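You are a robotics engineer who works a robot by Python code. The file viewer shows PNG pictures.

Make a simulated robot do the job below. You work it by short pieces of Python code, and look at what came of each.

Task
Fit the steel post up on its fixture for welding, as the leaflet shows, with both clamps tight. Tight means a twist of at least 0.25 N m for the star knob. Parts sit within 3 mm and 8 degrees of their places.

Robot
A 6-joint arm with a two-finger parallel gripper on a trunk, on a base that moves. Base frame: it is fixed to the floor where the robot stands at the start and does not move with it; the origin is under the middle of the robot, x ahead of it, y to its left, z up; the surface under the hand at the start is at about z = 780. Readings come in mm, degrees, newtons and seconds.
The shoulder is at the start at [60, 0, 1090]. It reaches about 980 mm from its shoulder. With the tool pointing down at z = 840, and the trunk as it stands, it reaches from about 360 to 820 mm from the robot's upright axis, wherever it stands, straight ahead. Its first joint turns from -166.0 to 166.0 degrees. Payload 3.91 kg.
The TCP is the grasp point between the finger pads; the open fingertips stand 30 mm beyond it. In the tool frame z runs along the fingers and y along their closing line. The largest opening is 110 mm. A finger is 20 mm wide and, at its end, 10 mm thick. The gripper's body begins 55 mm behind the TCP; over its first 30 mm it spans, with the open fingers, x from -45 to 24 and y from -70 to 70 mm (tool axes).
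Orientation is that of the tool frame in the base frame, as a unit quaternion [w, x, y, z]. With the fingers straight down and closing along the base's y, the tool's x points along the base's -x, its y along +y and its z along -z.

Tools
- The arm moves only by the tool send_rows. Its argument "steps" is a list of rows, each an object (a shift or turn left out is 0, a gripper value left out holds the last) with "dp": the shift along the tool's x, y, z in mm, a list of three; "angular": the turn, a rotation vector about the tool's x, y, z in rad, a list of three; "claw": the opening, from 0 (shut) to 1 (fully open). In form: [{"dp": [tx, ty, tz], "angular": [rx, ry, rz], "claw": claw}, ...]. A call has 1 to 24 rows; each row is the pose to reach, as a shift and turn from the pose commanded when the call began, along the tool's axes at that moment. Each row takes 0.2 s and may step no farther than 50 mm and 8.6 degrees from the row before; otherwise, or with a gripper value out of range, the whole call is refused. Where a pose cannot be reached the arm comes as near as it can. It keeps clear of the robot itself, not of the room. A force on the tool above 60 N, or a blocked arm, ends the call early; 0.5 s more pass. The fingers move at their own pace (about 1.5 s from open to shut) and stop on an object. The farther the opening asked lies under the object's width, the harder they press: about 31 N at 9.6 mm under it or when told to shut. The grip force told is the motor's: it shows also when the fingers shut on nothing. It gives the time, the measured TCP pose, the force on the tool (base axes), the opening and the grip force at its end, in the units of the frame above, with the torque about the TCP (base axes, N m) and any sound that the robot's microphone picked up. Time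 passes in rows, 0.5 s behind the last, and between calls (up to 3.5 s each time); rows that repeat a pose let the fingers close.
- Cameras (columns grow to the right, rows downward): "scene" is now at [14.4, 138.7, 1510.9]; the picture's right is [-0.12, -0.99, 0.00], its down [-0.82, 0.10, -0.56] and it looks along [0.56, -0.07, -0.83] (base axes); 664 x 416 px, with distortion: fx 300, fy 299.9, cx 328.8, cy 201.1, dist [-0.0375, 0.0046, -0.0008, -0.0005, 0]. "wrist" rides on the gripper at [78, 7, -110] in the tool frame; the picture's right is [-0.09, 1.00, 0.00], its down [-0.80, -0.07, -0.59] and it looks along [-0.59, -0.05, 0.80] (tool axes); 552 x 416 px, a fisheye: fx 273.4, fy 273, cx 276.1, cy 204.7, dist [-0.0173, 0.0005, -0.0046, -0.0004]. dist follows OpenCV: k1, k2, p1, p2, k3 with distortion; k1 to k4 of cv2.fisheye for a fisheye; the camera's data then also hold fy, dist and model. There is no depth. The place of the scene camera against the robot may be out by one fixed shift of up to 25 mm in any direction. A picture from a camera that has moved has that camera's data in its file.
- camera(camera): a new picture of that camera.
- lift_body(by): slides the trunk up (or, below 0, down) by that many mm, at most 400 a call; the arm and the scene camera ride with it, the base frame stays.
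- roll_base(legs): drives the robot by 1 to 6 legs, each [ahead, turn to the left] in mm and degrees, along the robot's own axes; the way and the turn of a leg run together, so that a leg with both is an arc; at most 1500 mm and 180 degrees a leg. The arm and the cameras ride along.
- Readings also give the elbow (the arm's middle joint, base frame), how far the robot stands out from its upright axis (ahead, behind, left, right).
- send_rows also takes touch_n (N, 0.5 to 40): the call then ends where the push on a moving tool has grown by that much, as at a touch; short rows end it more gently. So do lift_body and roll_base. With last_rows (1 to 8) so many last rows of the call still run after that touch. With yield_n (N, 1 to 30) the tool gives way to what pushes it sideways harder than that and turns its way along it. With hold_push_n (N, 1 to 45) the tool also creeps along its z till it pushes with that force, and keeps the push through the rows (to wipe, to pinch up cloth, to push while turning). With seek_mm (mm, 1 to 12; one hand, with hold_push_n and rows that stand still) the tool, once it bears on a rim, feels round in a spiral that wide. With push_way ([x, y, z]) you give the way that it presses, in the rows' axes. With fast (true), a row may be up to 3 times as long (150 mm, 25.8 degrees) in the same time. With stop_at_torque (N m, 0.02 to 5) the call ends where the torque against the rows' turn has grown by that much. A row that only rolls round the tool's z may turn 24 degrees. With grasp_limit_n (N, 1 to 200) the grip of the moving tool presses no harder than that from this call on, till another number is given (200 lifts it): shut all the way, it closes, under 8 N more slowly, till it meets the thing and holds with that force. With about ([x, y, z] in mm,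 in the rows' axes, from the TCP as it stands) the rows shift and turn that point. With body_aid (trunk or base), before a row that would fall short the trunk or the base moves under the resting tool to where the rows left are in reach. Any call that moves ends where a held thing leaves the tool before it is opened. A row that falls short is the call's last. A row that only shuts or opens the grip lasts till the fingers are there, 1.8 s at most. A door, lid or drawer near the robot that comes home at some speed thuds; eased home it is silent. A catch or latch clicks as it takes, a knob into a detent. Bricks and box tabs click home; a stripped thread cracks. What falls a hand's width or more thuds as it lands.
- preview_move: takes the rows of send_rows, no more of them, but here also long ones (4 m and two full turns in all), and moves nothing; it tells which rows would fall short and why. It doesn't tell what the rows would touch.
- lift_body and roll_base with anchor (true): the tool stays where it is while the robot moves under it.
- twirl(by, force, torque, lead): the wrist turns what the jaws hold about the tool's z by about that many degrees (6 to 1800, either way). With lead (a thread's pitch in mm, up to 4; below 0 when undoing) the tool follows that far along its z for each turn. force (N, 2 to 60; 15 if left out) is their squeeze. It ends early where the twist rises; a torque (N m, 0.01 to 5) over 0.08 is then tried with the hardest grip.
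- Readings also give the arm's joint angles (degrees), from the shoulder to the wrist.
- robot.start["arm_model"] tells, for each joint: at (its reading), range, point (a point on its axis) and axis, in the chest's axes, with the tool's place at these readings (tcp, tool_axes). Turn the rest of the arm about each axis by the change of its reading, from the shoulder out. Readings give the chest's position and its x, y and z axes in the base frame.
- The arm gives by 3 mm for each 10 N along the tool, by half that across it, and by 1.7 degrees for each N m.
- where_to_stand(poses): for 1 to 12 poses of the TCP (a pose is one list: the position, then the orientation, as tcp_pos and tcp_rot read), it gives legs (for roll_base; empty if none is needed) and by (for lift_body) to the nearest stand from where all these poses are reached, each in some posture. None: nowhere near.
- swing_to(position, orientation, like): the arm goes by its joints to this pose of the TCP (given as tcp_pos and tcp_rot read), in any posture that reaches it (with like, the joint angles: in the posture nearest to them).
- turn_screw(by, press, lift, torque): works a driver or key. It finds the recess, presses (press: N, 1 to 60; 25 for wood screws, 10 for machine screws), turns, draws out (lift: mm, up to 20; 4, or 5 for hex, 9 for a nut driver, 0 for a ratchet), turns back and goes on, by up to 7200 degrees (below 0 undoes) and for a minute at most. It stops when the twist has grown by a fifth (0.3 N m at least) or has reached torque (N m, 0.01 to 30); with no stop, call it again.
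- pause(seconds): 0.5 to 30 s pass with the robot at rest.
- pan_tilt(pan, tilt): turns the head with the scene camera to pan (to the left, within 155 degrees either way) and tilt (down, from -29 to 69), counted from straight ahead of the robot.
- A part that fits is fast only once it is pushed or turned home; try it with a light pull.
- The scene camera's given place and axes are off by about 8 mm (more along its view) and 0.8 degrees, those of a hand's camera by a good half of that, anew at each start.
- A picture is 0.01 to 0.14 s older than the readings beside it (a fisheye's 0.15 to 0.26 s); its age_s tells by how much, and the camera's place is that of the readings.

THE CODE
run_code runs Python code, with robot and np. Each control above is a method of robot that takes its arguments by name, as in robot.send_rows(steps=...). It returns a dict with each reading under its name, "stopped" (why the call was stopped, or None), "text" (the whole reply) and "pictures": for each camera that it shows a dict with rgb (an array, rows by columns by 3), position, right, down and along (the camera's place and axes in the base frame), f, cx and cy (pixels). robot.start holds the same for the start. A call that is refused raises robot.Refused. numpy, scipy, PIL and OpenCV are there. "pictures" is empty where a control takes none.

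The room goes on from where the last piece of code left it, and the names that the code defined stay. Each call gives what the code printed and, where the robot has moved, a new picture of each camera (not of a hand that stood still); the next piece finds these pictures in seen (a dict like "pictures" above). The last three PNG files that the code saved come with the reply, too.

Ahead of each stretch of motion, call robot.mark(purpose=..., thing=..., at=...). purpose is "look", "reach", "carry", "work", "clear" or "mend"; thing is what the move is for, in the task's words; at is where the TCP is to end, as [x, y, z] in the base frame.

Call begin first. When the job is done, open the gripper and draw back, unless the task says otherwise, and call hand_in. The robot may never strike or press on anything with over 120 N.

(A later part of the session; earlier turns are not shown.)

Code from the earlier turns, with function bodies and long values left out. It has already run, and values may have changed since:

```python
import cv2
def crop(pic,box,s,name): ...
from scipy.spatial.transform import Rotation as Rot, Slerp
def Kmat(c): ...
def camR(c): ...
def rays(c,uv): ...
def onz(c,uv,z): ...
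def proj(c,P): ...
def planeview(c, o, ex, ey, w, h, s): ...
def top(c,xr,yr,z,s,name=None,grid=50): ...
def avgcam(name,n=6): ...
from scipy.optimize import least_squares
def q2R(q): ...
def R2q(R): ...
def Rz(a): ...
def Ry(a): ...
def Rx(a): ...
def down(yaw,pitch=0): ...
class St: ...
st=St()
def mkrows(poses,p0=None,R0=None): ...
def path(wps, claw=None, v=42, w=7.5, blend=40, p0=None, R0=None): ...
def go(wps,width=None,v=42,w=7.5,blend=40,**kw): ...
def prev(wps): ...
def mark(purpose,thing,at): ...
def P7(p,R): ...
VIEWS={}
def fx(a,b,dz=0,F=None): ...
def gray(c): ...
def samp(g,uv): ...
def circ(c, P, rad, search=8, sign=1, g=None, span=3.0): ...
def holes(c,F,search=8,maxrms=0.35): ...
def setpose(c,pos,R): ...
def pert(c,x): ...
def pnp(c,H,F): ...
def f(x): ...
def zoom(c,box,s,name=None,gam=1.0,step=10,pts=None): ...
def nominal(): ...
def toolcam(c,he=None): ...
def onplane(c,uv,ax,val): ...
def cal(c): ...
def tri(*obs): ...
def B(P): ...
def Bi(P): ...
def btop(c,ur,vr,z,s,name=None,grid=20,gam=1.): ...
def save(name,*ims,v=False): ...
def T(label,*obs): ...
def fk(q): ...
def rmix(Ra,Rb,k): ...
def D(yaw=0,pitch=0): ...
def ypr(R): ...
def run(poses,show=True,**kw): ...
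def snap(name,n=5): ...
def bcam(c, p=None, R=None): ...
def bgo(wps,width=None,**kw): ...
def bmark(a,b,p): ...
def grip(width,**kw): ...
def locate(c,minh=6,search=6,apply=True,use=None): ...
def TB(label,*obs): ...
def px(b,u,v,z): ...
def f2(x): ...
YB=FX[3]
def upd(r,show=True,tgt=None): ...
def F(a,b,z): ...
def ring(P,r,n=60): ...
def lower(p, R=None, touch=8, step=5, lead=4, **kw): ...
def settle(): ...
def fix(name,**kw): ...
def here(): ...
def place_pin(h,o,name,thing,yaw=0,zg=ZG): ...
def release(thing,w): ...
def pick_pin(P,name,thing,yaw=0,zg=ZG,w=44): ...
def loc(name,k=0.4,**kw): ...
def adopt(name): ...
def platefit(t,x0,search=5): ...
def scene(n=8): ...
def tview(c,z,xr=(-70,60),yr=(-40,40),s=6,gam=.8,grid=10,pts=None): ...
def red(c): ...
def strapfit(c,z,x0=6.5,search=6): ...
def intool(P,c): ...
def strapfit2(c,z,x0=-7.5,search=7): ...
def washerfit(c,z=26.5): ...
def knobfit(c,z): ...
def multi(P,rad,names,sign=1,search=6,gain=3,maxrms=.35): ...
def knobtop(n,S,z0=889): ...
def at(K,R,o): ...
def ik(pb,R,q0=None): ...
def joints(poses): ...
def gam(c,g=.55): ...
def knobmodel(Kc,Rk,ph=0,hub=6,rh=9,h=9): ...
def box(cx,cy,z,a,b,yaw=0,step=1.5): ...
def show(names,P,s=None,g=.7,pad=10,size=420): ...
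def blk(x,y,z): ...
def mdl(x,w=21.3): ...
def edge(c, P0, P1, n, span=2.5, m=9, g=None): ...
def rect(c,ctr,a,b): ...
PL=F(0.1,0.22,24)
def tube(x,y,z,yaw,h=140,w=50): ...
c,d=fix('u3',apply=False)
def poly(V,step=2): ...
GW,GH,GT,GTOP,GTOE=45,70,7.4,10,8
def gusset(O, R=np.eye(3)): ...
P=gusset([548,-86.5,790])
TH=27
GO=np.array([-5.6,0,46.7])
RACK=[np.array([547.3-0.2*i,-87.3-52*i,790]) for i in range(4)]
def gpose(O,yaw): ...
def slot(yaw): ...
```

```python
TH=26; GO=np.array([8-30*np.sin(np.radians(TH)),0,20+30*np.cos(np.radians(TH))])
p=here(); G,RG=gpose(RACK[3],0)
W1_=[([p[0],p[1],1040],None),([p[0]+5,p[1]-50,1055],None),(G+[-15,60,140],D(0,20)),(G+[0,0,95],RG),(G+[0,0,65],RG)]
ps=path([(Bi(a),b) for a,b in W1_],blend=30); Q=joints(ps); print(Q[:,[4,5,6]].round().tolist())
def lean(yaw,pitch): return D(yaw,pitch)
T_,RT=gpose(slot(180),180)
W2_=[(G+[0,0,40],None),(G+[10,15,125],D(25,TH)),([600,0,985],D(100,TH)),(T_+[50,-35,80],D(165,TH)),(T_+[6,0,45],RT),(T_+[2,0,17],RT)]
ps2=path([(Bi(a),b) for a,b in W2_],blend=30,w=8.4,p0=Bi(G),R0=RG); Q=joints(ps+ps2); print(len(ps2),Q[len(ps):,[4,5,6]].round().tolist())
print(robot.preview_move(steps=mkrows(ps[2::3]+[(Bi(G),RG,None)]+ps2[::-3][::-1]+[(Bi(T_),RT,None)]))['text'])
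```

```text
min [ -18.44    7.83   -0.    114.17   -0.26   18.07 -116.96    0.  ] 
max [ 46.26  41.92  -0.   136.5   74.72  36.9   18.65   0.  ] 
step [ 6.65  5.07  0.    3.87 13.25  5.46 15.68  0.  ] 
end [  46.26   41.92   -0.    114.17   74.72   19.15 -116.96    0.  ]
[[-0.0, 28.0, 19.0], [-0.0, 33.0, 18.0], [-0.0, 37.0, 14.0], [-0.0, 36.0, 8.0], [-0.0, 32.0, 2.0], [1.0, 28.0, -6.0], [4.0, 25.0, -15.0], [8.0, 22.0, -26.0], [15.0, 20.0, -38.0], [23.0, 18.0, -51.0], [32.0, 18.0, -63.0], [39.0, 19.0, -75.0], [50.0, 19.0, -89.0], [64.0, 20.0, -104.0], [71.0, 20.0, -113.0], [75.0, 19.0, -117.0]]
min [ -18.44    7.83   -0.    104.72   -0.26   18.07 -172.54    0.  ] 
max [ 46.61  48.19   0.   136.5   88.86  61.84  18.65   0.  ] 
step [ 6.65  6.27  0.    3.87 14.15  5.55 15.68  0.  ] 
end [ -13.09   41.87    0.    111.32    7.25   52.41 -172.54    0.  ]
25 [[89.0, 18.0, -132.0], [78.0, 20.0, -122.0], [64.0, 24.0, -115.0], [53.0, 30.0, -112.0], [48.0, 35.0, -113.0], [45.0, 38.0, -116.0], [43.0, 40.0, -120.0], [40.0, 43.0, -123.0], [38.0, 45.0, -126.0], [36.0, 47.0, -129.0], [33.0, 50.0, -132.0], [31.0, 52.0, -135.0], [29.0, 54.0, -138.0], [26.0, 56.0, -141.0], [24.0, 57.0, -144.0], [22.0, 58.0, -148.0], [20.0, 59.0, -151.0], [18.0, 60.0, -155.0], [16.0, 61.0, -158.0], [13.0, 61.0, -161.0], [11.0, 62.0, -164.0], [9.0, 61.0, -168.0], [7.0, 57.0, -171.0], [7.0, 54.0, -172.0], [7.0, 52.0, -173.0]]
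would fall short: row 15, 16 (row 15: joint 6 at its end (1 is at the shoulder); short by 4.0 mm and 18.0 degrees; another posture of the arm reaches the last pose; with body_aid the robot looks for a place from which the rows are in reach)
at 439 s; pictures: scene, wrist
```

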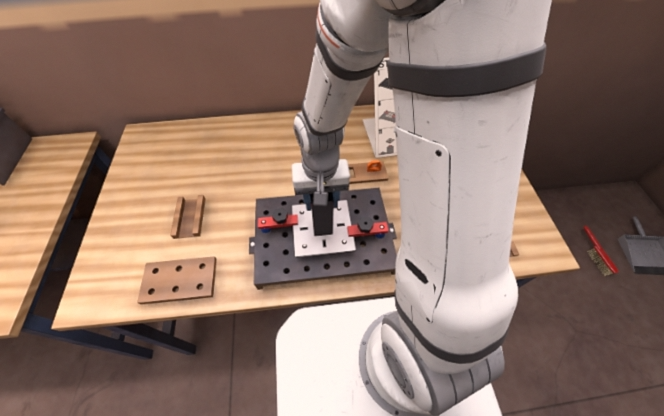

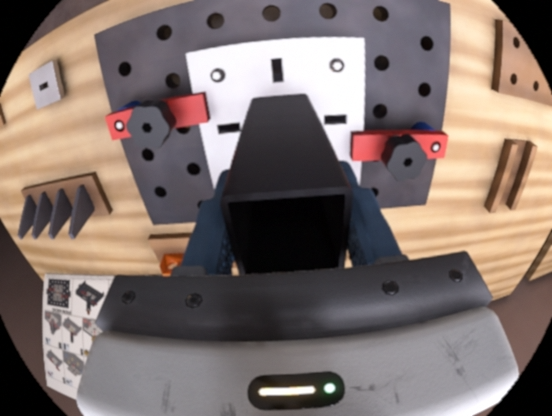

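```python
for yw in (175,178,179,179.6):
    L=ps[2::3]+[(Bi(G),RG,None)]+ps2[2:20:3]+[(Bi(T_+[2,0,17]),D(yw,TH),None),(Bi(T_),D(yw,TH),None)]
    print(yw,robot.preview_move(steps=mkrows(L))['text'])
def unwrap(rows):
    for i in range(1,len(rows)):
        a=np.array(rows[i]['angular']); b=np.array(rows[i-1]['angular']); n=np.linalg.norm(a)
        if n>1 and a@b<0: rows[i]['angular']=[float(x) for x in a/n*(n-2*np.pi)]
    return rows
for yw in (180,181,182,184):
    L=ps[2::3]+[(Bi(G),RG,None)]+ps2[2:20:3]+[(Bi(T_+[2,0,17]),D(yw,TH),None),(Bi(T_),D(yw,TH),None)]
    print(yw,robot.preview_move(steps=unwrap(mkrows(L)))['text'])
```

```text
175 every row is in reach
178 every row is in reach
179 every row is in reach
179.6 every row is in reach
180 every row is in reach
181 every row is in reach
182 every row is in reach
184 every row is in reach
at 439 s; pictures: scene, wrist
```

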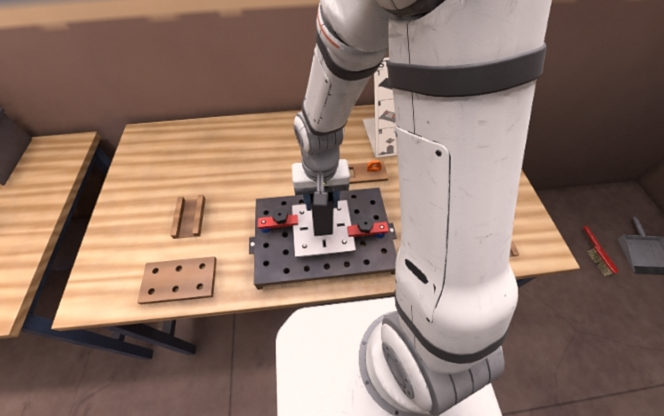

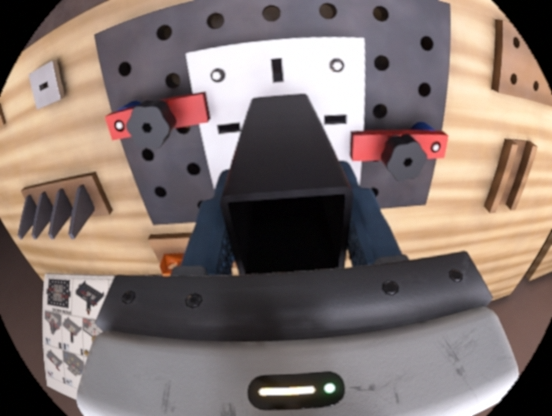

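```python
adopt('u3'); release('tube',62)
p=here(); bmark('reach','gusset',G)
W1_=[([p[0],p[1],1048],None),([p[0]+5,p[1]-60,1060],None),(G+[-15,60,135],D(0,20)),(G+[-8,0,85],RG),(G+[-8,0,52],RG)]
ps=path([(Bi(a),b) for a,b in W1_],blend=22)
ps=[(a,b,(24/110 if B(a)[1]<150 else None)) for a,b,_ in ps]
run(ps); print(st.r['joint angles'])
c,d=fix('ga0',apply=False)
def edgefit(c,segs,x0,model,span=4,iters=4,prior=None,dbg=False):
    # segs: model segments; model(x,P) moves points; fits to the strongest picture edges
    img=cv2.GaussianBlur(c['rgb'].astype(np.float32),(0,0),0.5); x=np.array(x0,float)
    for it in range(iters):
        obs=[]
        for A,Bq in segs:
            A=np.array(A,float);Bq=np.array(Bq,float); L=np.linalg.norm(np.diff(proj(c,model(x,np.array([A,Bq]))),axis=0))
            for s in np.linspace(.25,.75,int(np.clip(L/6,2,6))):
                P=A+(Bq-A)*s; u=proj(c,model(x,np.array([P,P+(Bq-A)*.01]))); tg=(u[1]-u[0]); tg/=np.linalg.norm(tg); n=np.array([-tg[1],tg[0]])
                sp=span if it==0 else max(2.5,span/2); ts=np.arange(-sp,sp+.01,.25)
                pts=(u[0]+ts[:,None,None]*n+np.array([-1,0,1])[None,:,None]*tg).reshape(-1,2)
                v=np.stack([samp(img[...,k],pts).reshape(len(ts),3).mean(1) for k in range(3)],1)
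                g=np.linalg.norm(v[4:]-v[:-4],axis=1); tm=ts[2:-2]; i=int(np.nanargmax(g))
                if g[i]<2.5 or i in (0,len(g)-1): continue
                w=np.where(np.abs(tm-tm[i])<=1.5,g**2,0); obs.append((P,u[0]+n*(w*tm).sum()/w.sum(),n))
        P=np.array([o[0] for o in obs]);U=np.array([o[1] for o in obs]);N=np.array([o[2] for o in obs])
        s=least_squares(lambda y:np.r_[((proj(c,model(y,P))-U)*N).sum(1),(y-x0)*(prior if prior is not None else .01)],x,loss='cauchy',f_scale=.5); x=s.x
    print('fit',x,'n',len(obs),'med %.2f'%np.median(np.abs(s.fun[:len(obs)]))); return x
def gsegs():
    h=GT/2; a=GW/2
    S_=[((-a,-h,0),(-a,h,0)),((-a,-h,GTOE),(-a,h,GTOE)),((a-GTOP,-h,GH),(a-GTOP,h,GH)),((a,-h,GH),(a,h,GH))]
    return S_+[((-a,s,GTOE),(a-GTOP,s,GH)) for s in (-h,h)]
b=bcam(c,st.mp,st.R)
save('a.png',*show([b],np.r_[gusset(RACK[3]),gusset(RACK[2])],size=1000,g=.6))
```

```text
t 439.2 bench [457.45 214.88 976.1 ] ypr [-0.18 -0.24 -0.08] F [ 0.04 -0.51 -0.7 ] M [ 0.02  0.01 -0.01] w 62.0 g 0.1 stop None 
   ['mean force: [0.37, -0.09, -0.49]']
t 443.0 bench [ 535.12 -242.76  889.8 ] ypr [  0.17 -26.4   -0.32] F [ 0.08 -0.29  0.4 ] M [ 0.01  0.   -0.01] w 23.9 g 0.2 stop None err [1.57 0.54 0.84]
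[46.9, 43.0, 0.0, 114.6, 79.8, 19.0, -123.0]
  mean F [ 0.3   0.19 -0.34]
no fix IndexError
at 443 s; pictures: scene, wrist, a.png
```

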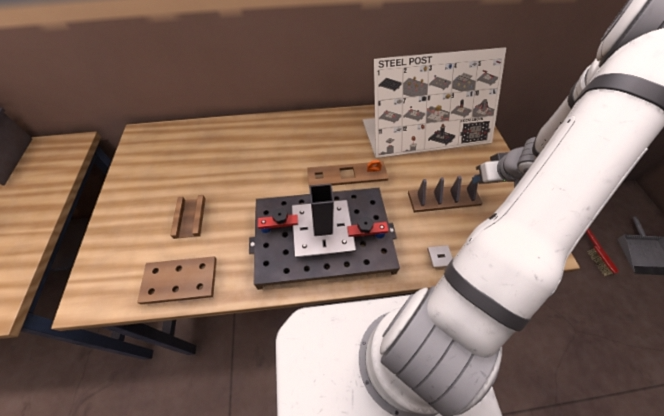

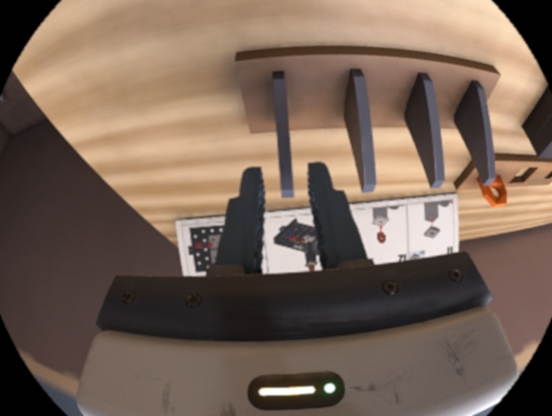

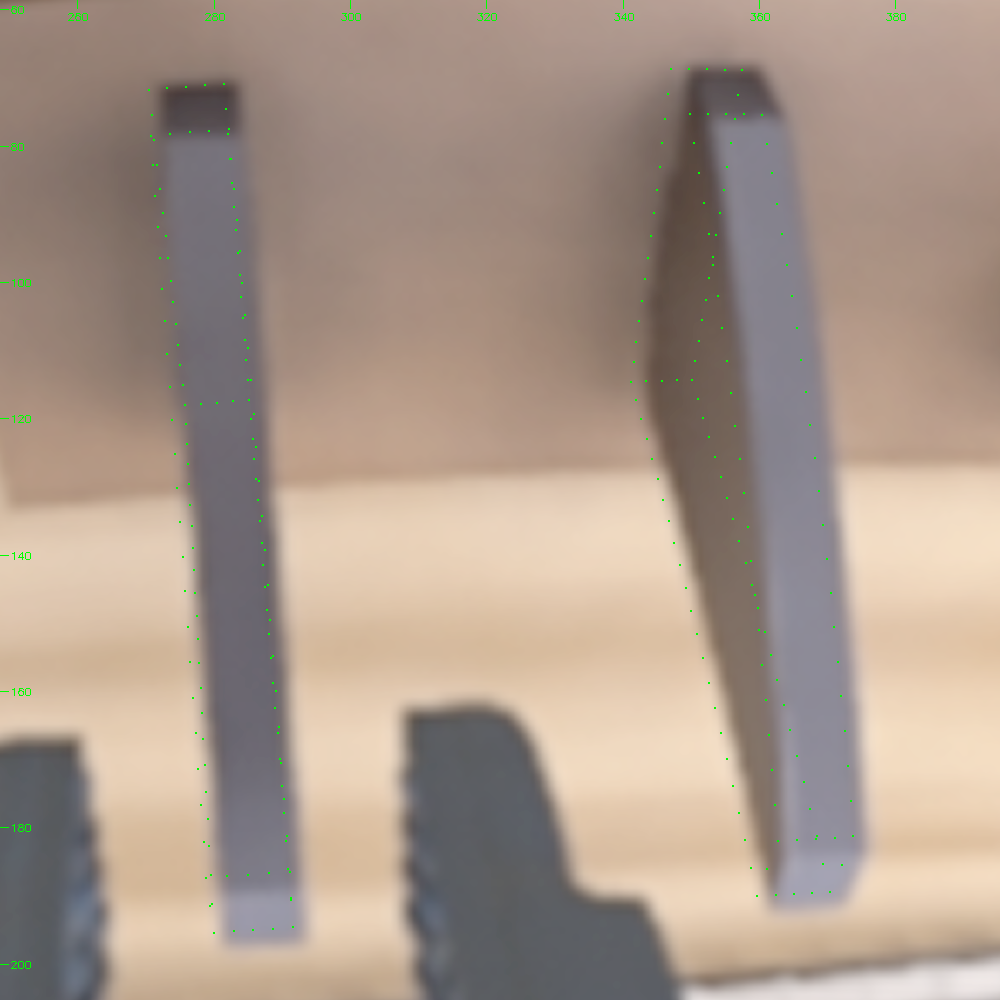

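```python
st.p=st.mp.copy()
bgo([(G+[-0.5,1.3,0],RG)],v=16)
r=grip(0); assert 5<r['width']<10
c,d=fix('ga1',apply=False)
def rackfit(c,idx,b):
    # point code: (i, along, side, height) with flags carried in extra columns
    segs=[]
    for i in idx:
        def p(a,s,k): return [i,a,s,k]
        for a,k in ((0,0),(0,1),(1,2),(2,2)): segs.append((p(a,-1,k),p(a,1,k)))
        segs.append((p(0,1,1),p(1,1,2))); segs.append((p(0,-1,1),p(1,-1,2)))
        if abs(RACK[i][1]-b['position'][1])>30:
            s=-1 if RACK[i][1]>b['position'][1] else 1
            segs+=[(p(2,s,0),p(2,s,2)),(p(0,s,0),p(2,s,0))]
    # expand into linear coefficients: const, GW, GH, GTOP, GTOE, GT
    def ex(q):
        i,a,s,k=q; return [i,(-.5,.5,.5)[a],-1.*(a==1),s/2,1.*(k==1),1.*(k==2)]
    segs=[(ex(A),ex(Bq)) for A,Bq in segs]
    def model(x,P):
        L=np.c_[P[:,1]*x[5]+P[:,2]*x[6],-52*(P[:,0]-idx[0])+P[:,3]*x[9],P[:,4]*x[7]+P[:,5]*x[8]]
        return x[:3]+L@(Rz(x[3])@Rx(x[4])).T
    return edgefit(b,segs,np.r_[RACK[idx[0]]+[0,1.2,0],0,0,GW,GTOP,GTOE,GH,GT],model)
x=rackfit(c,[3,2,1,0],bcam(VIEWS['ga0'],VIEWS['ga0']['tp']))
b=bcam(c,st.mp); x=rackfit(c,[3,2,1,0],b)
save('a.png',*show([b],np.r_[gusset(x[:3]),gusset(x[:3]+[0,52,0])],size=1000,g=.6))
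```

```text
t 445.0 bench [ 542.13 -242.59  837.5 ] ypr [  0.27 -26.39  -0.22] F [ 0.03 -0.1   0.8 ] M [ 0.05 -0.03  0.02] w 23.9 g 0.1 stop None err [ 1.08 -0.59  0.54]
t 446.2 bench [ 542.2  -242.47  837.5 ] ypr [  0.27 -26.39  -0.22] F [-0.84 -0.34  0.5 ] M [-0.02  0.   -0.03] w 7.8 g 31.1 stop None 
   ['mean force: [0.13, -0.3, 0.17]']
  mean F [ 0.47 -0.15  0.1 ]
no fix IndexError
fit [ 545.77 -242.11  791.59   -0.13    0.09   46.26    9.54    9.6    70.19
    7.87] n 112 med 0.18
fit [ 546.65 -242.63  790.94   -0.01    0.16   46.5     9.61    9.81   69.26
    8.14] n 103 med 0.20
at 447 s; pictures: scene, wrist, a.png
```

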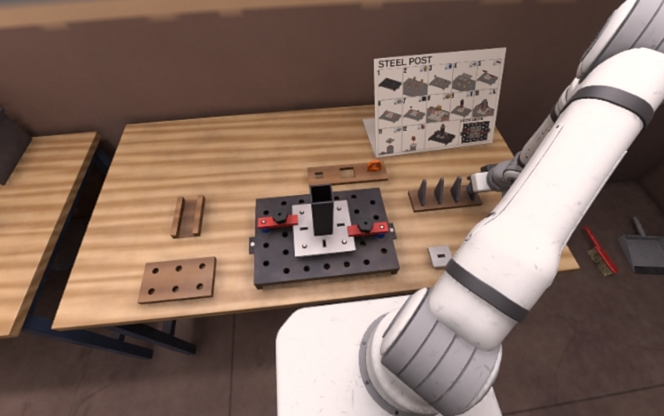

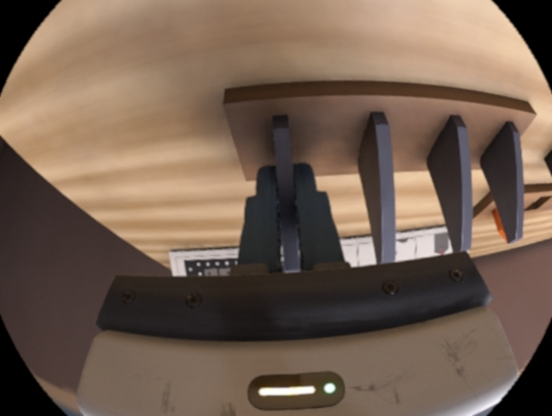

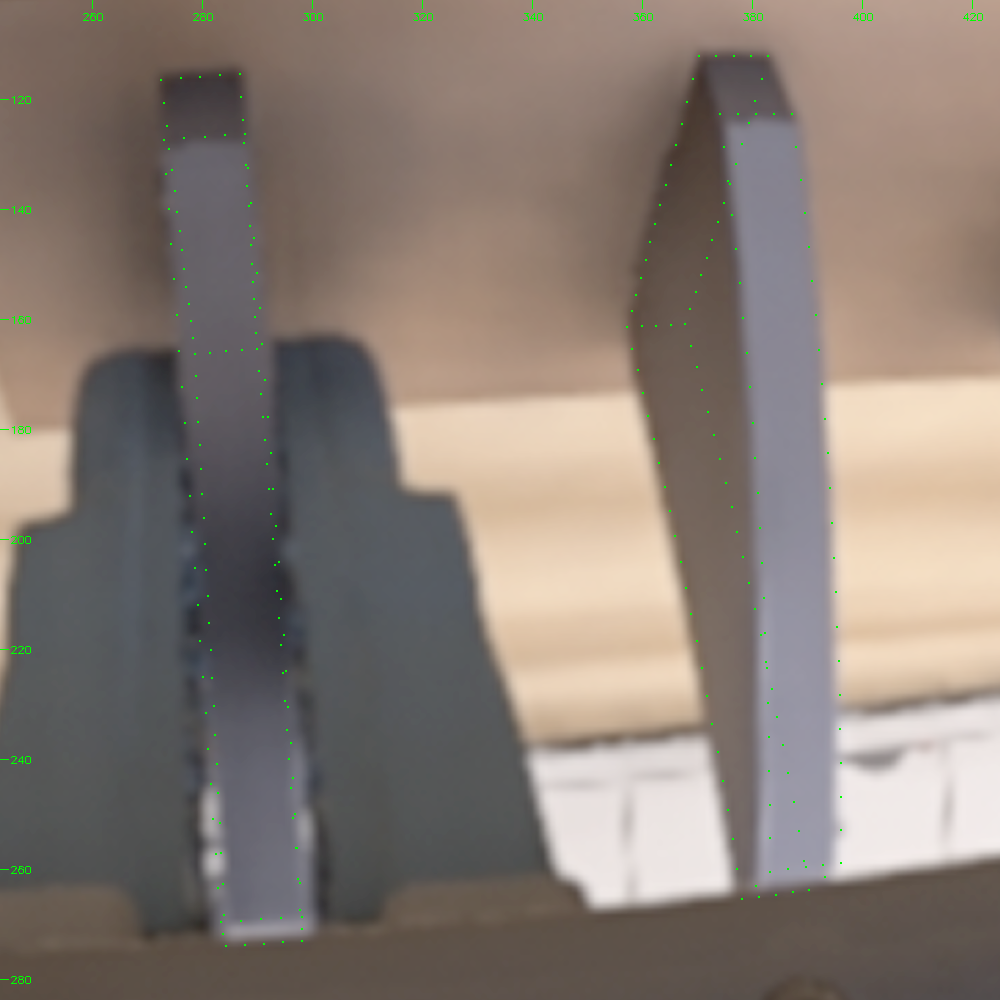

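```python
GW,GH,GT,GTOP,GTOE=46,70,8,10,10
def inhand(c,x):
    Rb=Rz(-YB)@c['eR']; O=Rb.T@(x[:3]-B(c['tp'])); Rt=Rb.T@Rz(x[3])@Rx(x[4])
    pit=np.degrees(np.arctan2(Rt[2,0],-Rt[0,0])); print('in hand',O,pit); return O,pit
def gtarget(O,pit,yaw,out=0,up=0):
    R=D(yaw,pit); return at(slot(yaw)+Rz(yaw)@[-out,0,up],R,[O[0],0.1,O[2]]),R
O,pit=inhand(c,x)
T_,RT=gtarget(O,pit,180); p=here(); bmark('carry','gusset',T_)
W2_=[(p+[0,0,45],None),(p+[10,15,125],D(25,pit)),([600,0,985],D(100,pit)),(T_+[55,-35,80],D(165,pit)),(T_+[12,0,45],RT),(T_+[4,0,17],RT)]
r=bgo(W2_,blend=22,w=8.4); print(st.r['joint angles'])
c,d=fix('ga2')
def gstate(c,O,pit,yaw):
    Og=B(c['vp']+c['vR']@O); Rg=Rz(-YB)@c['vR']@(Rz(-YB)@D(0,pit)).T
    print('gusset vs slot',Rz(-yaw)@(Og-slot(yaw)),Rot.from_matrix(Rz(-yaw)@Rg).as_rotvec(degrees=True))
    sl=slot(yaw); P=np.r_[gusset(Og,Rg),box(sl[0],sl[1],sl[2],20.5,8.4,yaw,1)]
    return P
P=gstate(c,O,pit,180)
save('a.png',zoom(c,(240,80,330,280),5,gam=.6,pts=proj(d,P)))
```

```text
in hand [16.5  -0.12 43.77] 26.116639957270287
t 452.5 bench [511.65 216.58 910.2 ] ypr [179.7  -25.74   0.3 ] F [-0.71  0.32 -1.7 ] M [ 0.04  0.   -0.01] w 7.8 g 31.2 stop None err [-1.67  0.52 -1.32]
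[-12.8, 41.8, 0.0, 111.3, 6.9, 52.3, -172.3]
  mean F [-0.21 -0.17 -1.18]
locate n 8 rms 0.04 tcp [511.87 215.63 910.47] ypr [179.65 -25.83   0.34] vs est [-0.95 -0.58 -0.66] vs read [ 0.07 -0.78 -0.04]
gusset vs slot [-2.78  0.44 15.92] [ 0.31  0.29 -0.2 ]
at 453 s; pictures: scene, wrist, a.png
```

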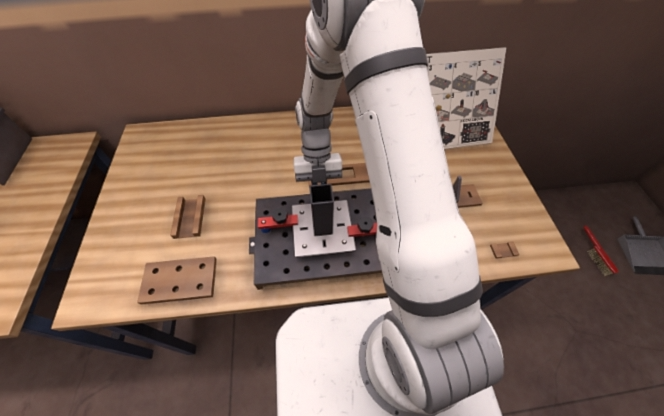

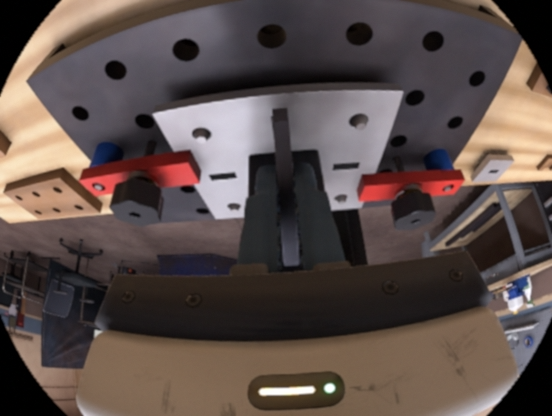

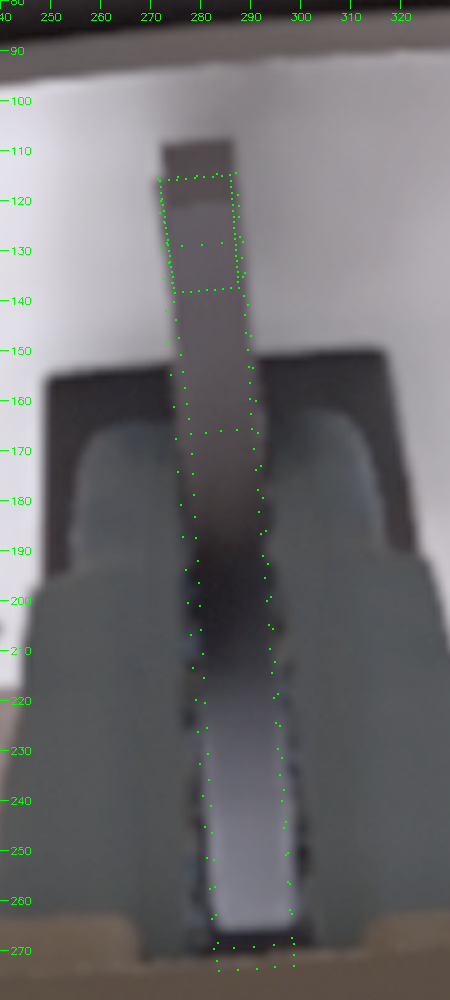

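```python
def prof(c,y0,y1):
    t=toolcam(c); rows=np.arange(y0,y1,.25); cols=279.6+(rows-108)*(290.6-279.6)/(266-108)
    v=np.mean([samp(gray(c),np.c_[cols+k,rows-k*0.075]) for k in np.arange(-4,4.1)],0); return rows,v
def peaks(c,y0=95,y1=280):
    rows,v=prof(c,y0,y1); g=v[4:]-v[:-4]; rr=rows[2:-2]; out=[]
    for i in range(6,len(g)-6):
        if abs(g[i])>1.0 and abs(g[i])==np.abs(g[i-6:i+7]).max():
            w=g[i-6:i+7]**2; out.append((round(float((w*rr[i-6:i+7]).sum()/w.sum()),2),round(float(g[i]),1)))
    return out
c=snap('ga2b',16); print(peaks(VIEWS['ga1'])); print(peaks(c))
save('a.png',zoom(VIEWS['ga1'],(265,95,300,140),14,gam=.5),zoom(c,(265,95,300,140),14,gam=.5),zoom(c,(272,240,307,285),14,gam=.5))
```

```text
[(97.9, 8.9), (107.02, -1.2), (109.85, -1.3), (114.58, -12.3), (119.84, 1.7), (122.45, 1.7), (127.63, 9.0), (184.19, -1.0), (186.47, -1.2), (192.57, -1.3), (196.65, -1.2), (220.76, 1.3), (224.52, 1.6), (228.77, 2.0), (233.09, 1.7), (239.54, 1.2), (269.55, 19.3), (272.38, -31.8)]
[(102.73, -1.6), (107.9, -23.1), (120.68, 5.7), (172.45, -1.1), (176.44, -1.3), (182.13, -1.2), (185.79, -1.6), (187.64, -1.4), (214.38, 1.9), (218.85, 2.2), (224.49, 1.7), (226.51, 1.7), (231.21, 1.7), (236.17, 1.2), (241.48, 2.2), (260.63, 1.1), (265.58, -26.3), (270.99, 12.8)]
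at 453 s; pictures: a.png
```

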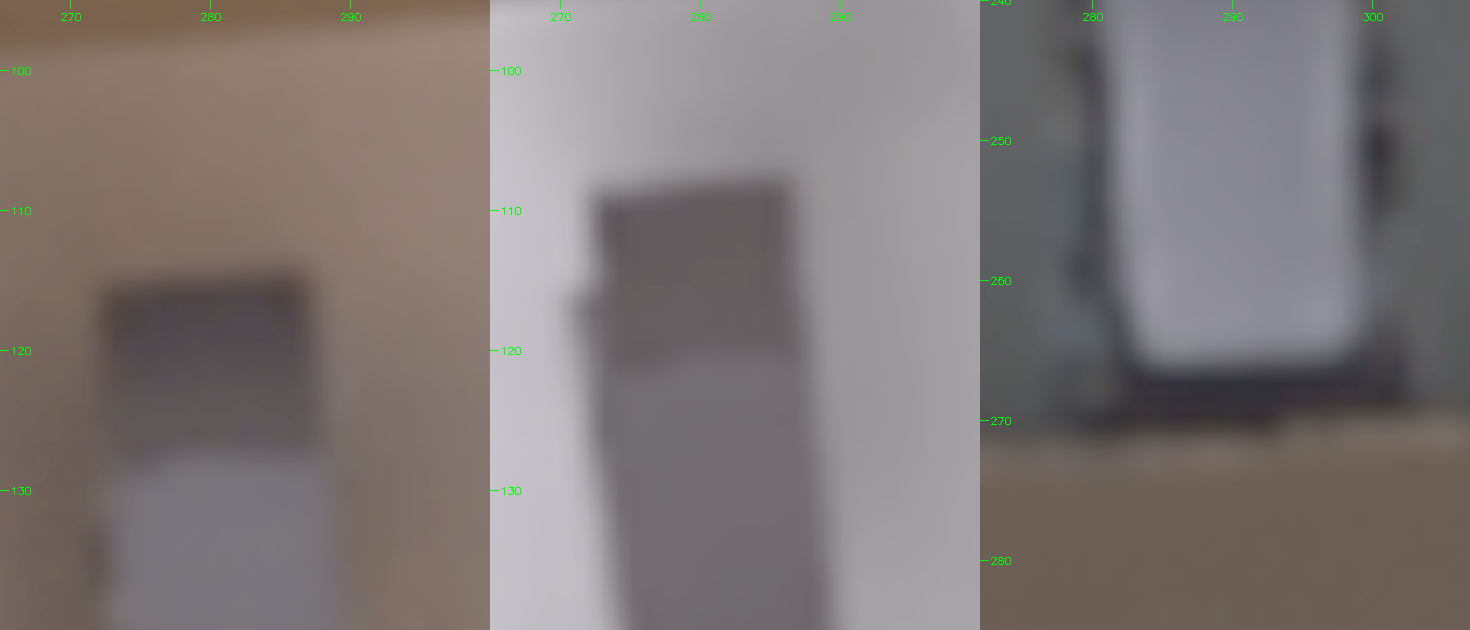

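```python
GP=np.array([(-23,0,0),(-23,0,10),(13,0,70),(23,0,70.)])
def grows(O,pit,y):
    Rt=(Rz(-YB)@D(0,pit)).T; piv=np.array([3,0,30.])
    P=(GP-piv)@Ry(y[2]).T+piv+[y[0],0,y[1]]
    return proj(toolcam(c),O+P@Rt.T)[:,1]
print(grows(O,pit,[0,0,0]))
for y in ([1,0,0],[0,-1,0],[0,0,1]): print(y,grows(O,pit,y)-grows(O,pit,[0,0,0]))
bias=grows(O,pit,[0,0,0])[:3]-[114.58,127.63,269.55]; print(bias)
ob=np.array([107.9,120.68,260.63,265.58])+np.r_[bias,bias[2]]
for pr in ([.01,.01,.01],[.01,.01,10],[10,.01,10],[.3,.01,.2]):
    s=least_squares(lambda y:np.r_[grows(O,pit,y)-ob,y*np.array(pr)],[0,-4,0]); print(s.x,s.fun[:4])
```

```text
[114.94 128.77 269.16 273.52]
[1, 0, 0] [1.37 1.37 0.46 0.41]
[0, -1, 0] [-1.31 -1.45 -1.9  -1.78]
[0, 0, 1] [-0.11  0.19 -0.02 -0.35]
[ 0.36  1.14 -0.39]
[-0.51 -4.53  0.52] [ 0.1  -0.11  0.1  -0.09]
[-0.46 -4.58  0.  ] [ 0.18 -0.19  0.02 -0.  ]
[-0.01 -4.82  0.  ] [ 0.5   0.1  -0.2  -0.22]
[-0.46 -4.56  0.35] [ 0.15 -0.12  0.06 -0.08]
at 453 s; pictures: none, as the robot has not moved
```

```python
O=O+(Rz(-YB)@D(0,pit)).T@[-0.45,0,-4.57]
T_,RT=gtarget(O,pit,180,out=0.5,up=-2)
r=lower(T_+[0,0.2,0],RT,touch=4,step=2,lead=0)
c,d=fix('ga3'); P=gstate(c,O,pit,180); print(peaks(c))
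save('a.png',zoom(c,(240,80,330,280),5,gam=.6,pts=proj(d,P)),zoom(c,(260,95,305,165),14,gam=.6))
```

```text
t 454.5 bench [510.5  216.77 907.79] ypr [-179.94  -26.34    0.18] F [ 0.   -1.14 -1.2 ] M [-0.02 -0.04 -0.05] w 7.8 g 29.9 stop stopped in row 5: the force on the tool changed by as much as was asked; the commanded pose now lies on the row's line, as far along as the tool got 
   ["stopped in row 5: the force on the tool changed by as much as was asked; the commanded pose now lies on the row's line, as far along as the tool got"]
  mean F [ 0.62 -2.06 -2.08]
locate n 8 rms 0.04 tcp [509.68 217.32 907.31] ypr [-179.93  -26.29    0.52] vs est [-0.83  0.55 -0.47] vs read [-0.63  0.19 -0.67]
gusset vs slot [-0.65 -1.04  8.23] [ 0.47 -0.17  0.3 ]
[(102.28, -1.7), (107.84, -17.2), (120.68, 5.4), (173.11, -1.2), (175.31, -1.1), (177.53, -1.2), (180.81, -1.5), (183.17, -1.3), (185.63, -1.6), (214.55, 2.2), (216.73, 2.4), (219.61, 2.5), (225.45, 2.0), (229.77, 2.0), (235.08, 1.3), (241.23, 1.9), (256.29, 1.0), (260.28, -1.1), (265.57, -23.9), (270.98, 12.5)]
at 455 s; pictures: scene, wrist, a.png
```

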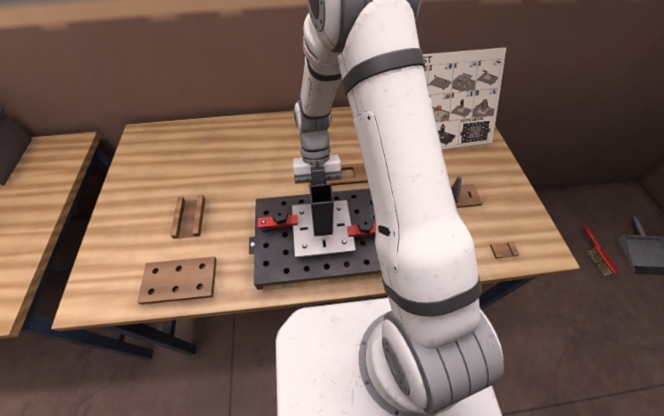

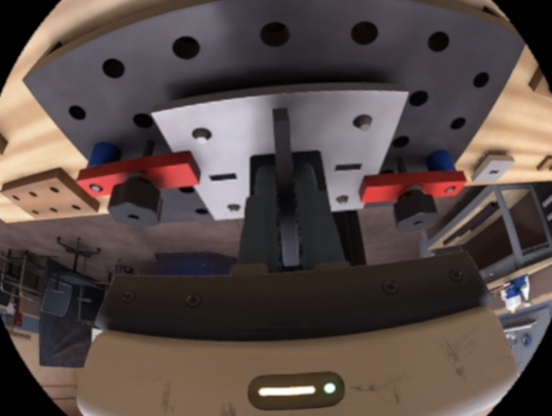

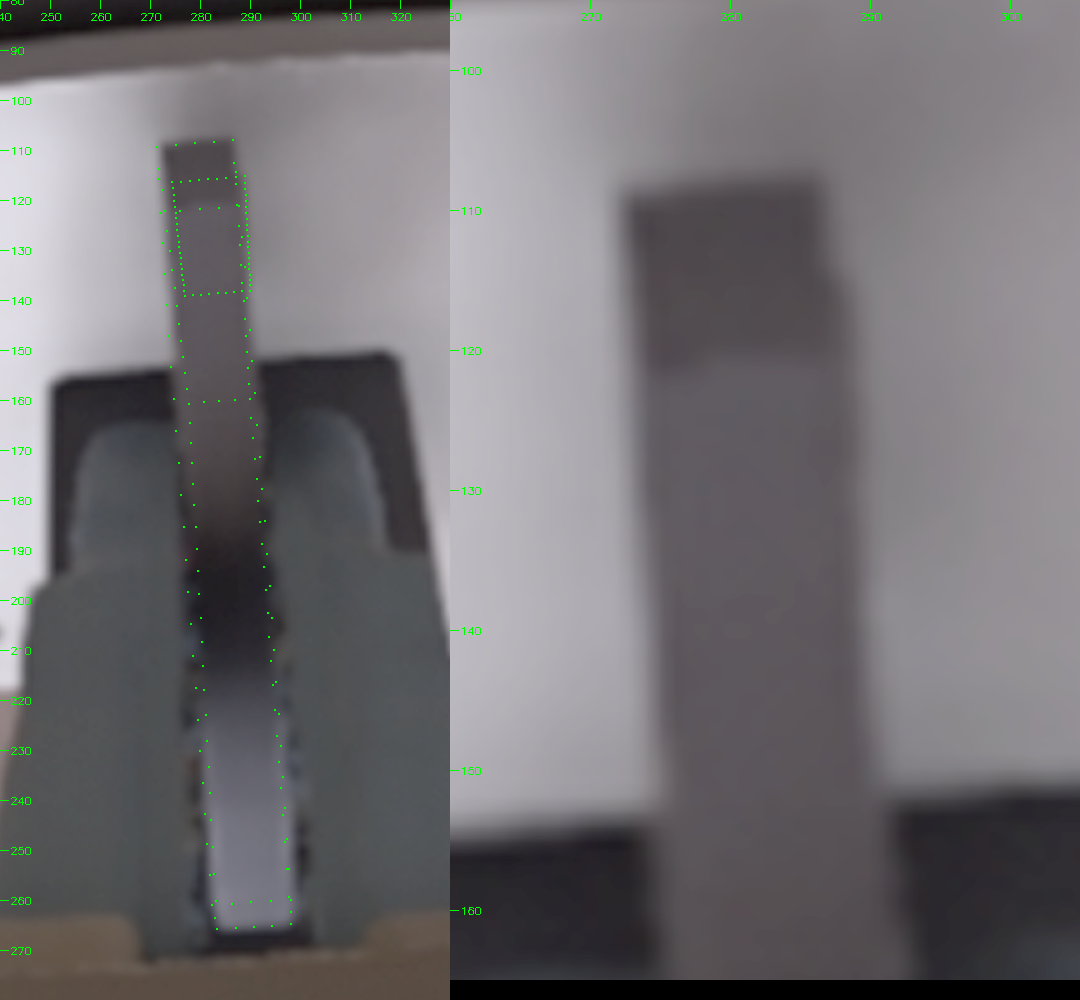

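```python
p=here()
r=lower(p+[0,-1.0,-10],st.R,touch=5,step=2,lead=0)
c,d=fix('ga4'); P=gstate(c,O,pit,180); print([q for q in peaks(c) if abs(q[1])>4])
save('a.png',zoom(c,(240,80,330,280),5,gam=.6,pts=proj(d,P)),zoom(c,(260,95,305,165),14,gam=.6))
```

```text
t 456.5 bench [509.68 217.41 898.22] ypr [-179.85  -26.33    0.27] F [ 2.18 -0.75  2.  ] M [-0.   -0.03 -0.03] w 7.8 g 30.8 stop None err [0.01 1.1  0.9 ]
  mean F [ 2.24 -0.43  1.9 ]
locate n 9 rms 0.11 tcp [509.6  217.09 899.5 ] ypr [-179.85  -26.34    0.33] vs est [-0.08  0.45  1.91] vs read [-0.08 -0.32  1.28]
gusset vs slot [-0.53 -0.97  0.42] [ 0.3  -0.22  0.3 ]
[(102.3, 9.4), (107.75, -12.7), (120.31, 4.9), (265.56, -22.9), (270.98, 12.5)]
at 457 s; pictures: scene, wrist, a.png
```

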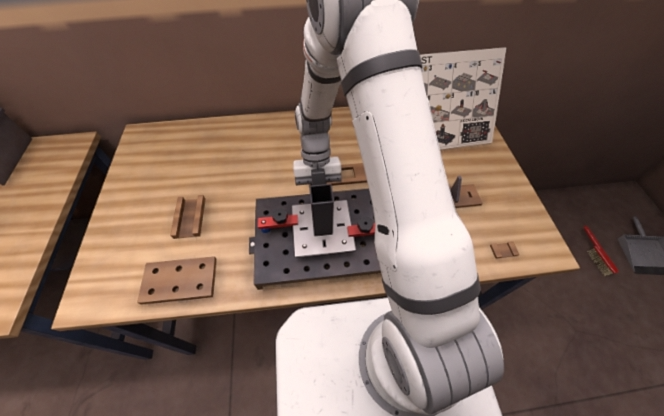

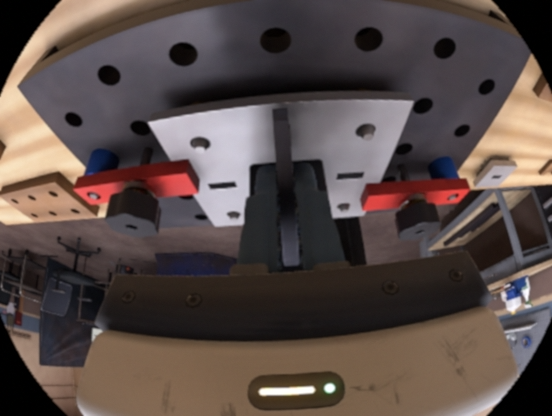

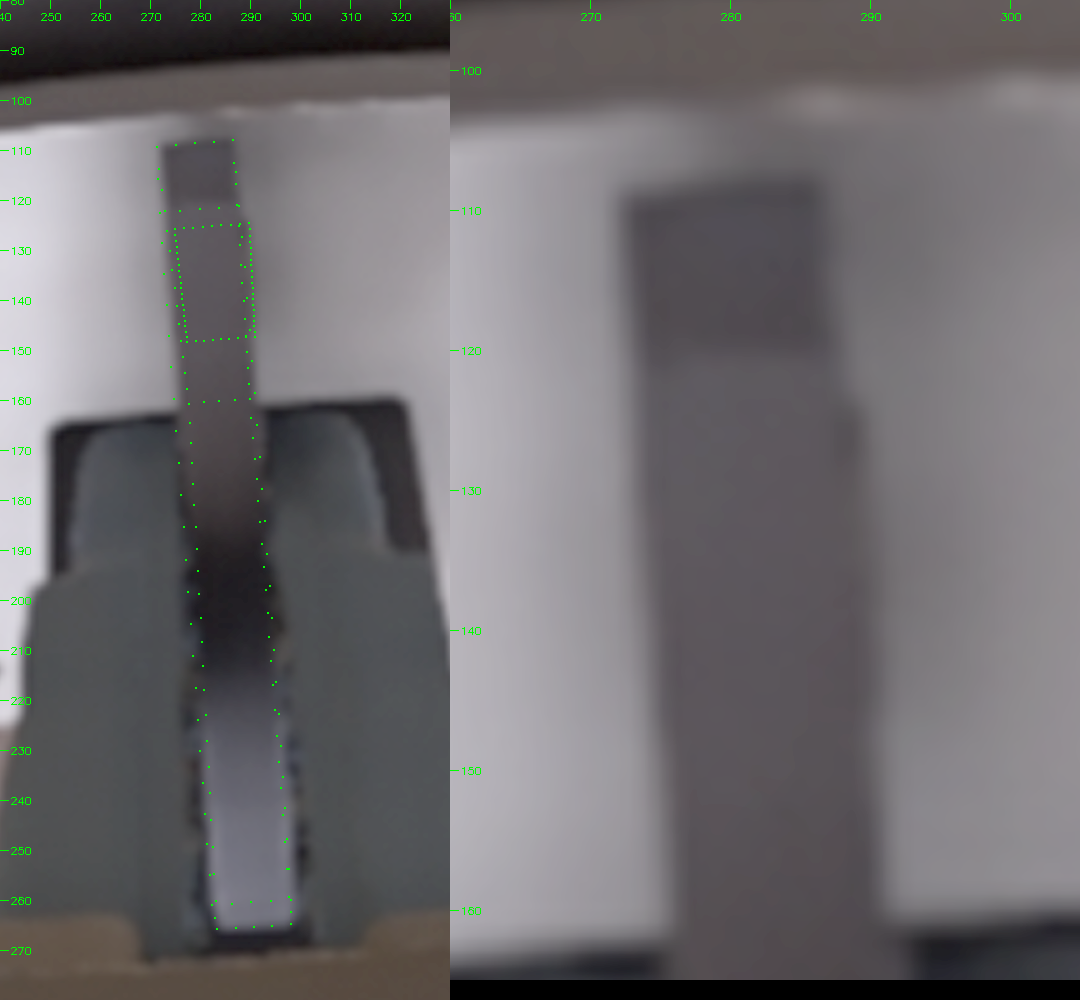

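```python
release('gusset',20)
p=here(); G,RG=gpose(RACK[2]+[-0.3,0.8,0.8],0); bmark('reach','gusset',G)
W=[(p+[30,0,55],None),(p+[60,-35,85],D(165,TH)),([600,20,985],D(100,TH)),(G+[0,15,125],D(22,TH)),(G+[-8,0,80],RG),(G+[-8,0,52],RG)]
ps=path([(Bi(a),b) for a,b in W],24/110,blend=22,w=8.4); Q=joints(ps)
run(ps); print(st.r['joint angles'])
c,d=fix('gb0',apply=False)
b=bcam(c,st.mp); x=rackfit(c,[2,1,0],b)
save('a.png',*show([b],np.r_[gusset(x[:3]),gusset(x[:3]+[0,52,0])],size=700,g=.6),top(gam(b),(505,590),(-275,-180),x[2],8,grid=10))
```

```text
t 458.1 bench [509.75 217.31 898.73] ypr [-179.85  -26.33    0.27] F [ 0.48  0.13 -0.4 ] M [ 0.02 -0.   -0.02] w 19.6 g 0.0 stop None 
   ['mean force: [0.06, -0.1, -0.32]']
min [ -13.2    32.8     0.    103.06    6.18   17.13 -172.21    0.  ] 
max [  42.65   42.26    0.    122.01   97.48   63.76 -115.32    0.  ] 
step [ 3.69  2.67  0.    2.73 13.06  4.76  8.78  0.  ] 
end [  42.22   40.72    0.    121.7    97.48   17.26 -136.93    0.  ]
t 464.1 bench [ 532.04 -192.35  883.83] ypr [ -0.52 -26.17   0.65] F [-0.82  0.71  0.  ] M [ 0.01 -0.02 -0.01] w 23.7 g 0.0 stop None err [-1.41 -1.85 -5.93]
[42.7, 41.5, 0.0, 121.1, 96.9, 17.9, -136.5]
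  mean F [-0.02 -0.35 -0.26]
no fix IndexError
fit [ 545.2  -191.45  791.73   -0.31   -0.11   45.74    9.75    9.69   70.76
    7.92] n 83 med 0.22
at 465 s; pictures: scene, wrist, a.png
```

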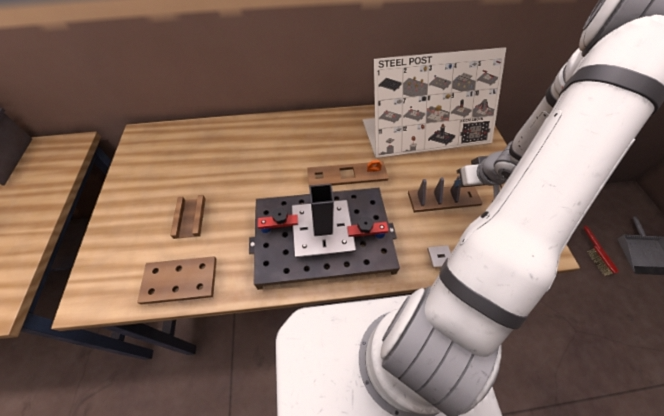

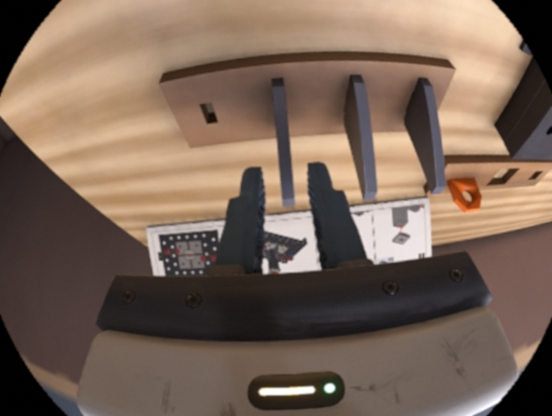

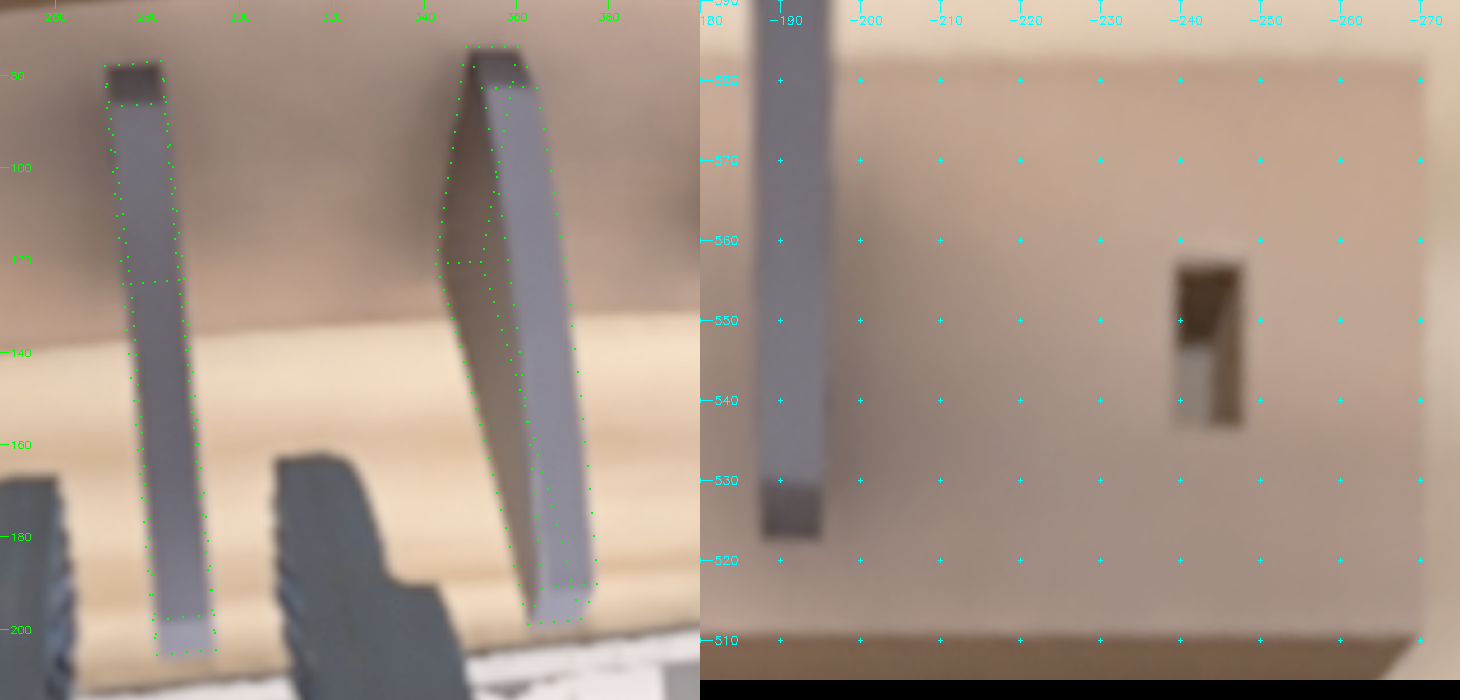

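```python
def take_gusset(x,idx,name):
    st.p=st.mp.copy(); G,RG=gpose(x[:3]+[0.5,0,0],x[3]*0.5)
    bgo([(G,RG)],v=16)
    r=grip(0); assert 5<r['width']<10
    c,d=fix(name+'1',apply=False)
    b=bcam(c,st.mp); x=rackfit(c,idx,b)
    pk=[q for q in peaks(c) if abs(q[1])>4]; print(pk)
    return inhand(c,x)
def carry_gusset(W):
    p=st.p.copy(); R=st.R.copy()
    ps=[(p+[0,0,z],R,None) for z in (2,5,9)]+path([(Bi(a),b) for a,b in W],None,blend=22,w=8.4,p0=p+[0,0,9],R0=R)
    joints(ps); r=run(ps); print(st.r['joint angles']); return r
O,pit=take_gusset(x,[2,1,0],'gb')
T_,RT=gtarget(O,pit,90,out=1); p=here(); bmark('carry','gusset',T_)
r=carry_gusset([(p+[0,0,55],None),(p+[-15,15,120],D(18,pit)),(T_+[10,-70,85],D(85,pit)),(T_+[0,-12,55],RT),(T_+[0,-3,19],RT)])
c,d=fix('gb2'); P=gstate(c,O,pit,90); print([q for q in peaks(c) if abs(q[1])>3])
save('a.png',zoom(c,(240,80,330,280),5,gam=.6,pts=proj(d,P)),zoom(c,(260,95,305,165),14,gam=.6))
```

```text
t 466.0 bench [ 541.24 -189.6   838.23] ypr [ -0.06 -26.12   0.17] F [ 0.81  0.43 -0.4 ] M [-0.01 -0.   -0.05] w 23.7 g 0.1 stop None err [ 0.7   1.84 -0.47]
t 466.8 bench [ 542.58 -190.68  838.43] ypr [ -0.06 -26.12   0.17] F [ 0.32 -0.02  0.7 ] M [-0.05 -0.04 -0.01] w 7.9 g 30.9 stop None 
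   ['mean force: [0.26, -0.19, 0.11]']
  mean F [ 0.05 -0.14 -0.35]
no fix IndexError
fit [ 547.02 -190.42  790.19    0.05    0.08   46.44    9.77    9.82   70.8
    8.02] n 83 med 0.18
[(112.53, -12.5), (125.47, 10.1), (267.71, 20.8), (272.12, -29.7)]
in hand [17.18  0.23 45.29] 26.03472977298254
min [   5.73   21.94   -0.    118.96   47.05   17.16 -159.91    0.  ] 
max [  43.42   47.97   -0.    139.16  111.89   36.2  -118.49    0.  ] 
step [ 5.31  4.46  0.    2.61 18.2   4.42 10.89  0.  ] 
end [   5.73   31.51   -0.    139.02   66.47   28.45 -159.91    0.  ]
t 471.5 bench [456.1  157.26 915.03] ypr [ 89.93 -26.25  -0.06] F [ 0.2  -0.36 -1.4 ] M [ 0.01 -0.02  0.01] w 7.4 g 30.8 stop None err [-0.87 -2.26 -0.17]
[6.3, 31.3, 0.0, 138.9, 65.6, 28.7, -159.5]
  mean F [ 0.06  0.1  -1.58]
locate n 5 rms 0.08 tcp [455.65 158.79 914.97] ypr [ 90.15 -26.07   0.11] vs est [-1.06 -0.05 -0.18] vs read [-0.13  1.51 -0.36]
gusset vs slot [-4.7   1.55 18.77] [ 0.1  -0.03  0.2 ]
[(112.39, -22.8), (125.74, 9.2), (272.2, -11.1)]
at 472 s; pictures: scene, wrist, a.png
```

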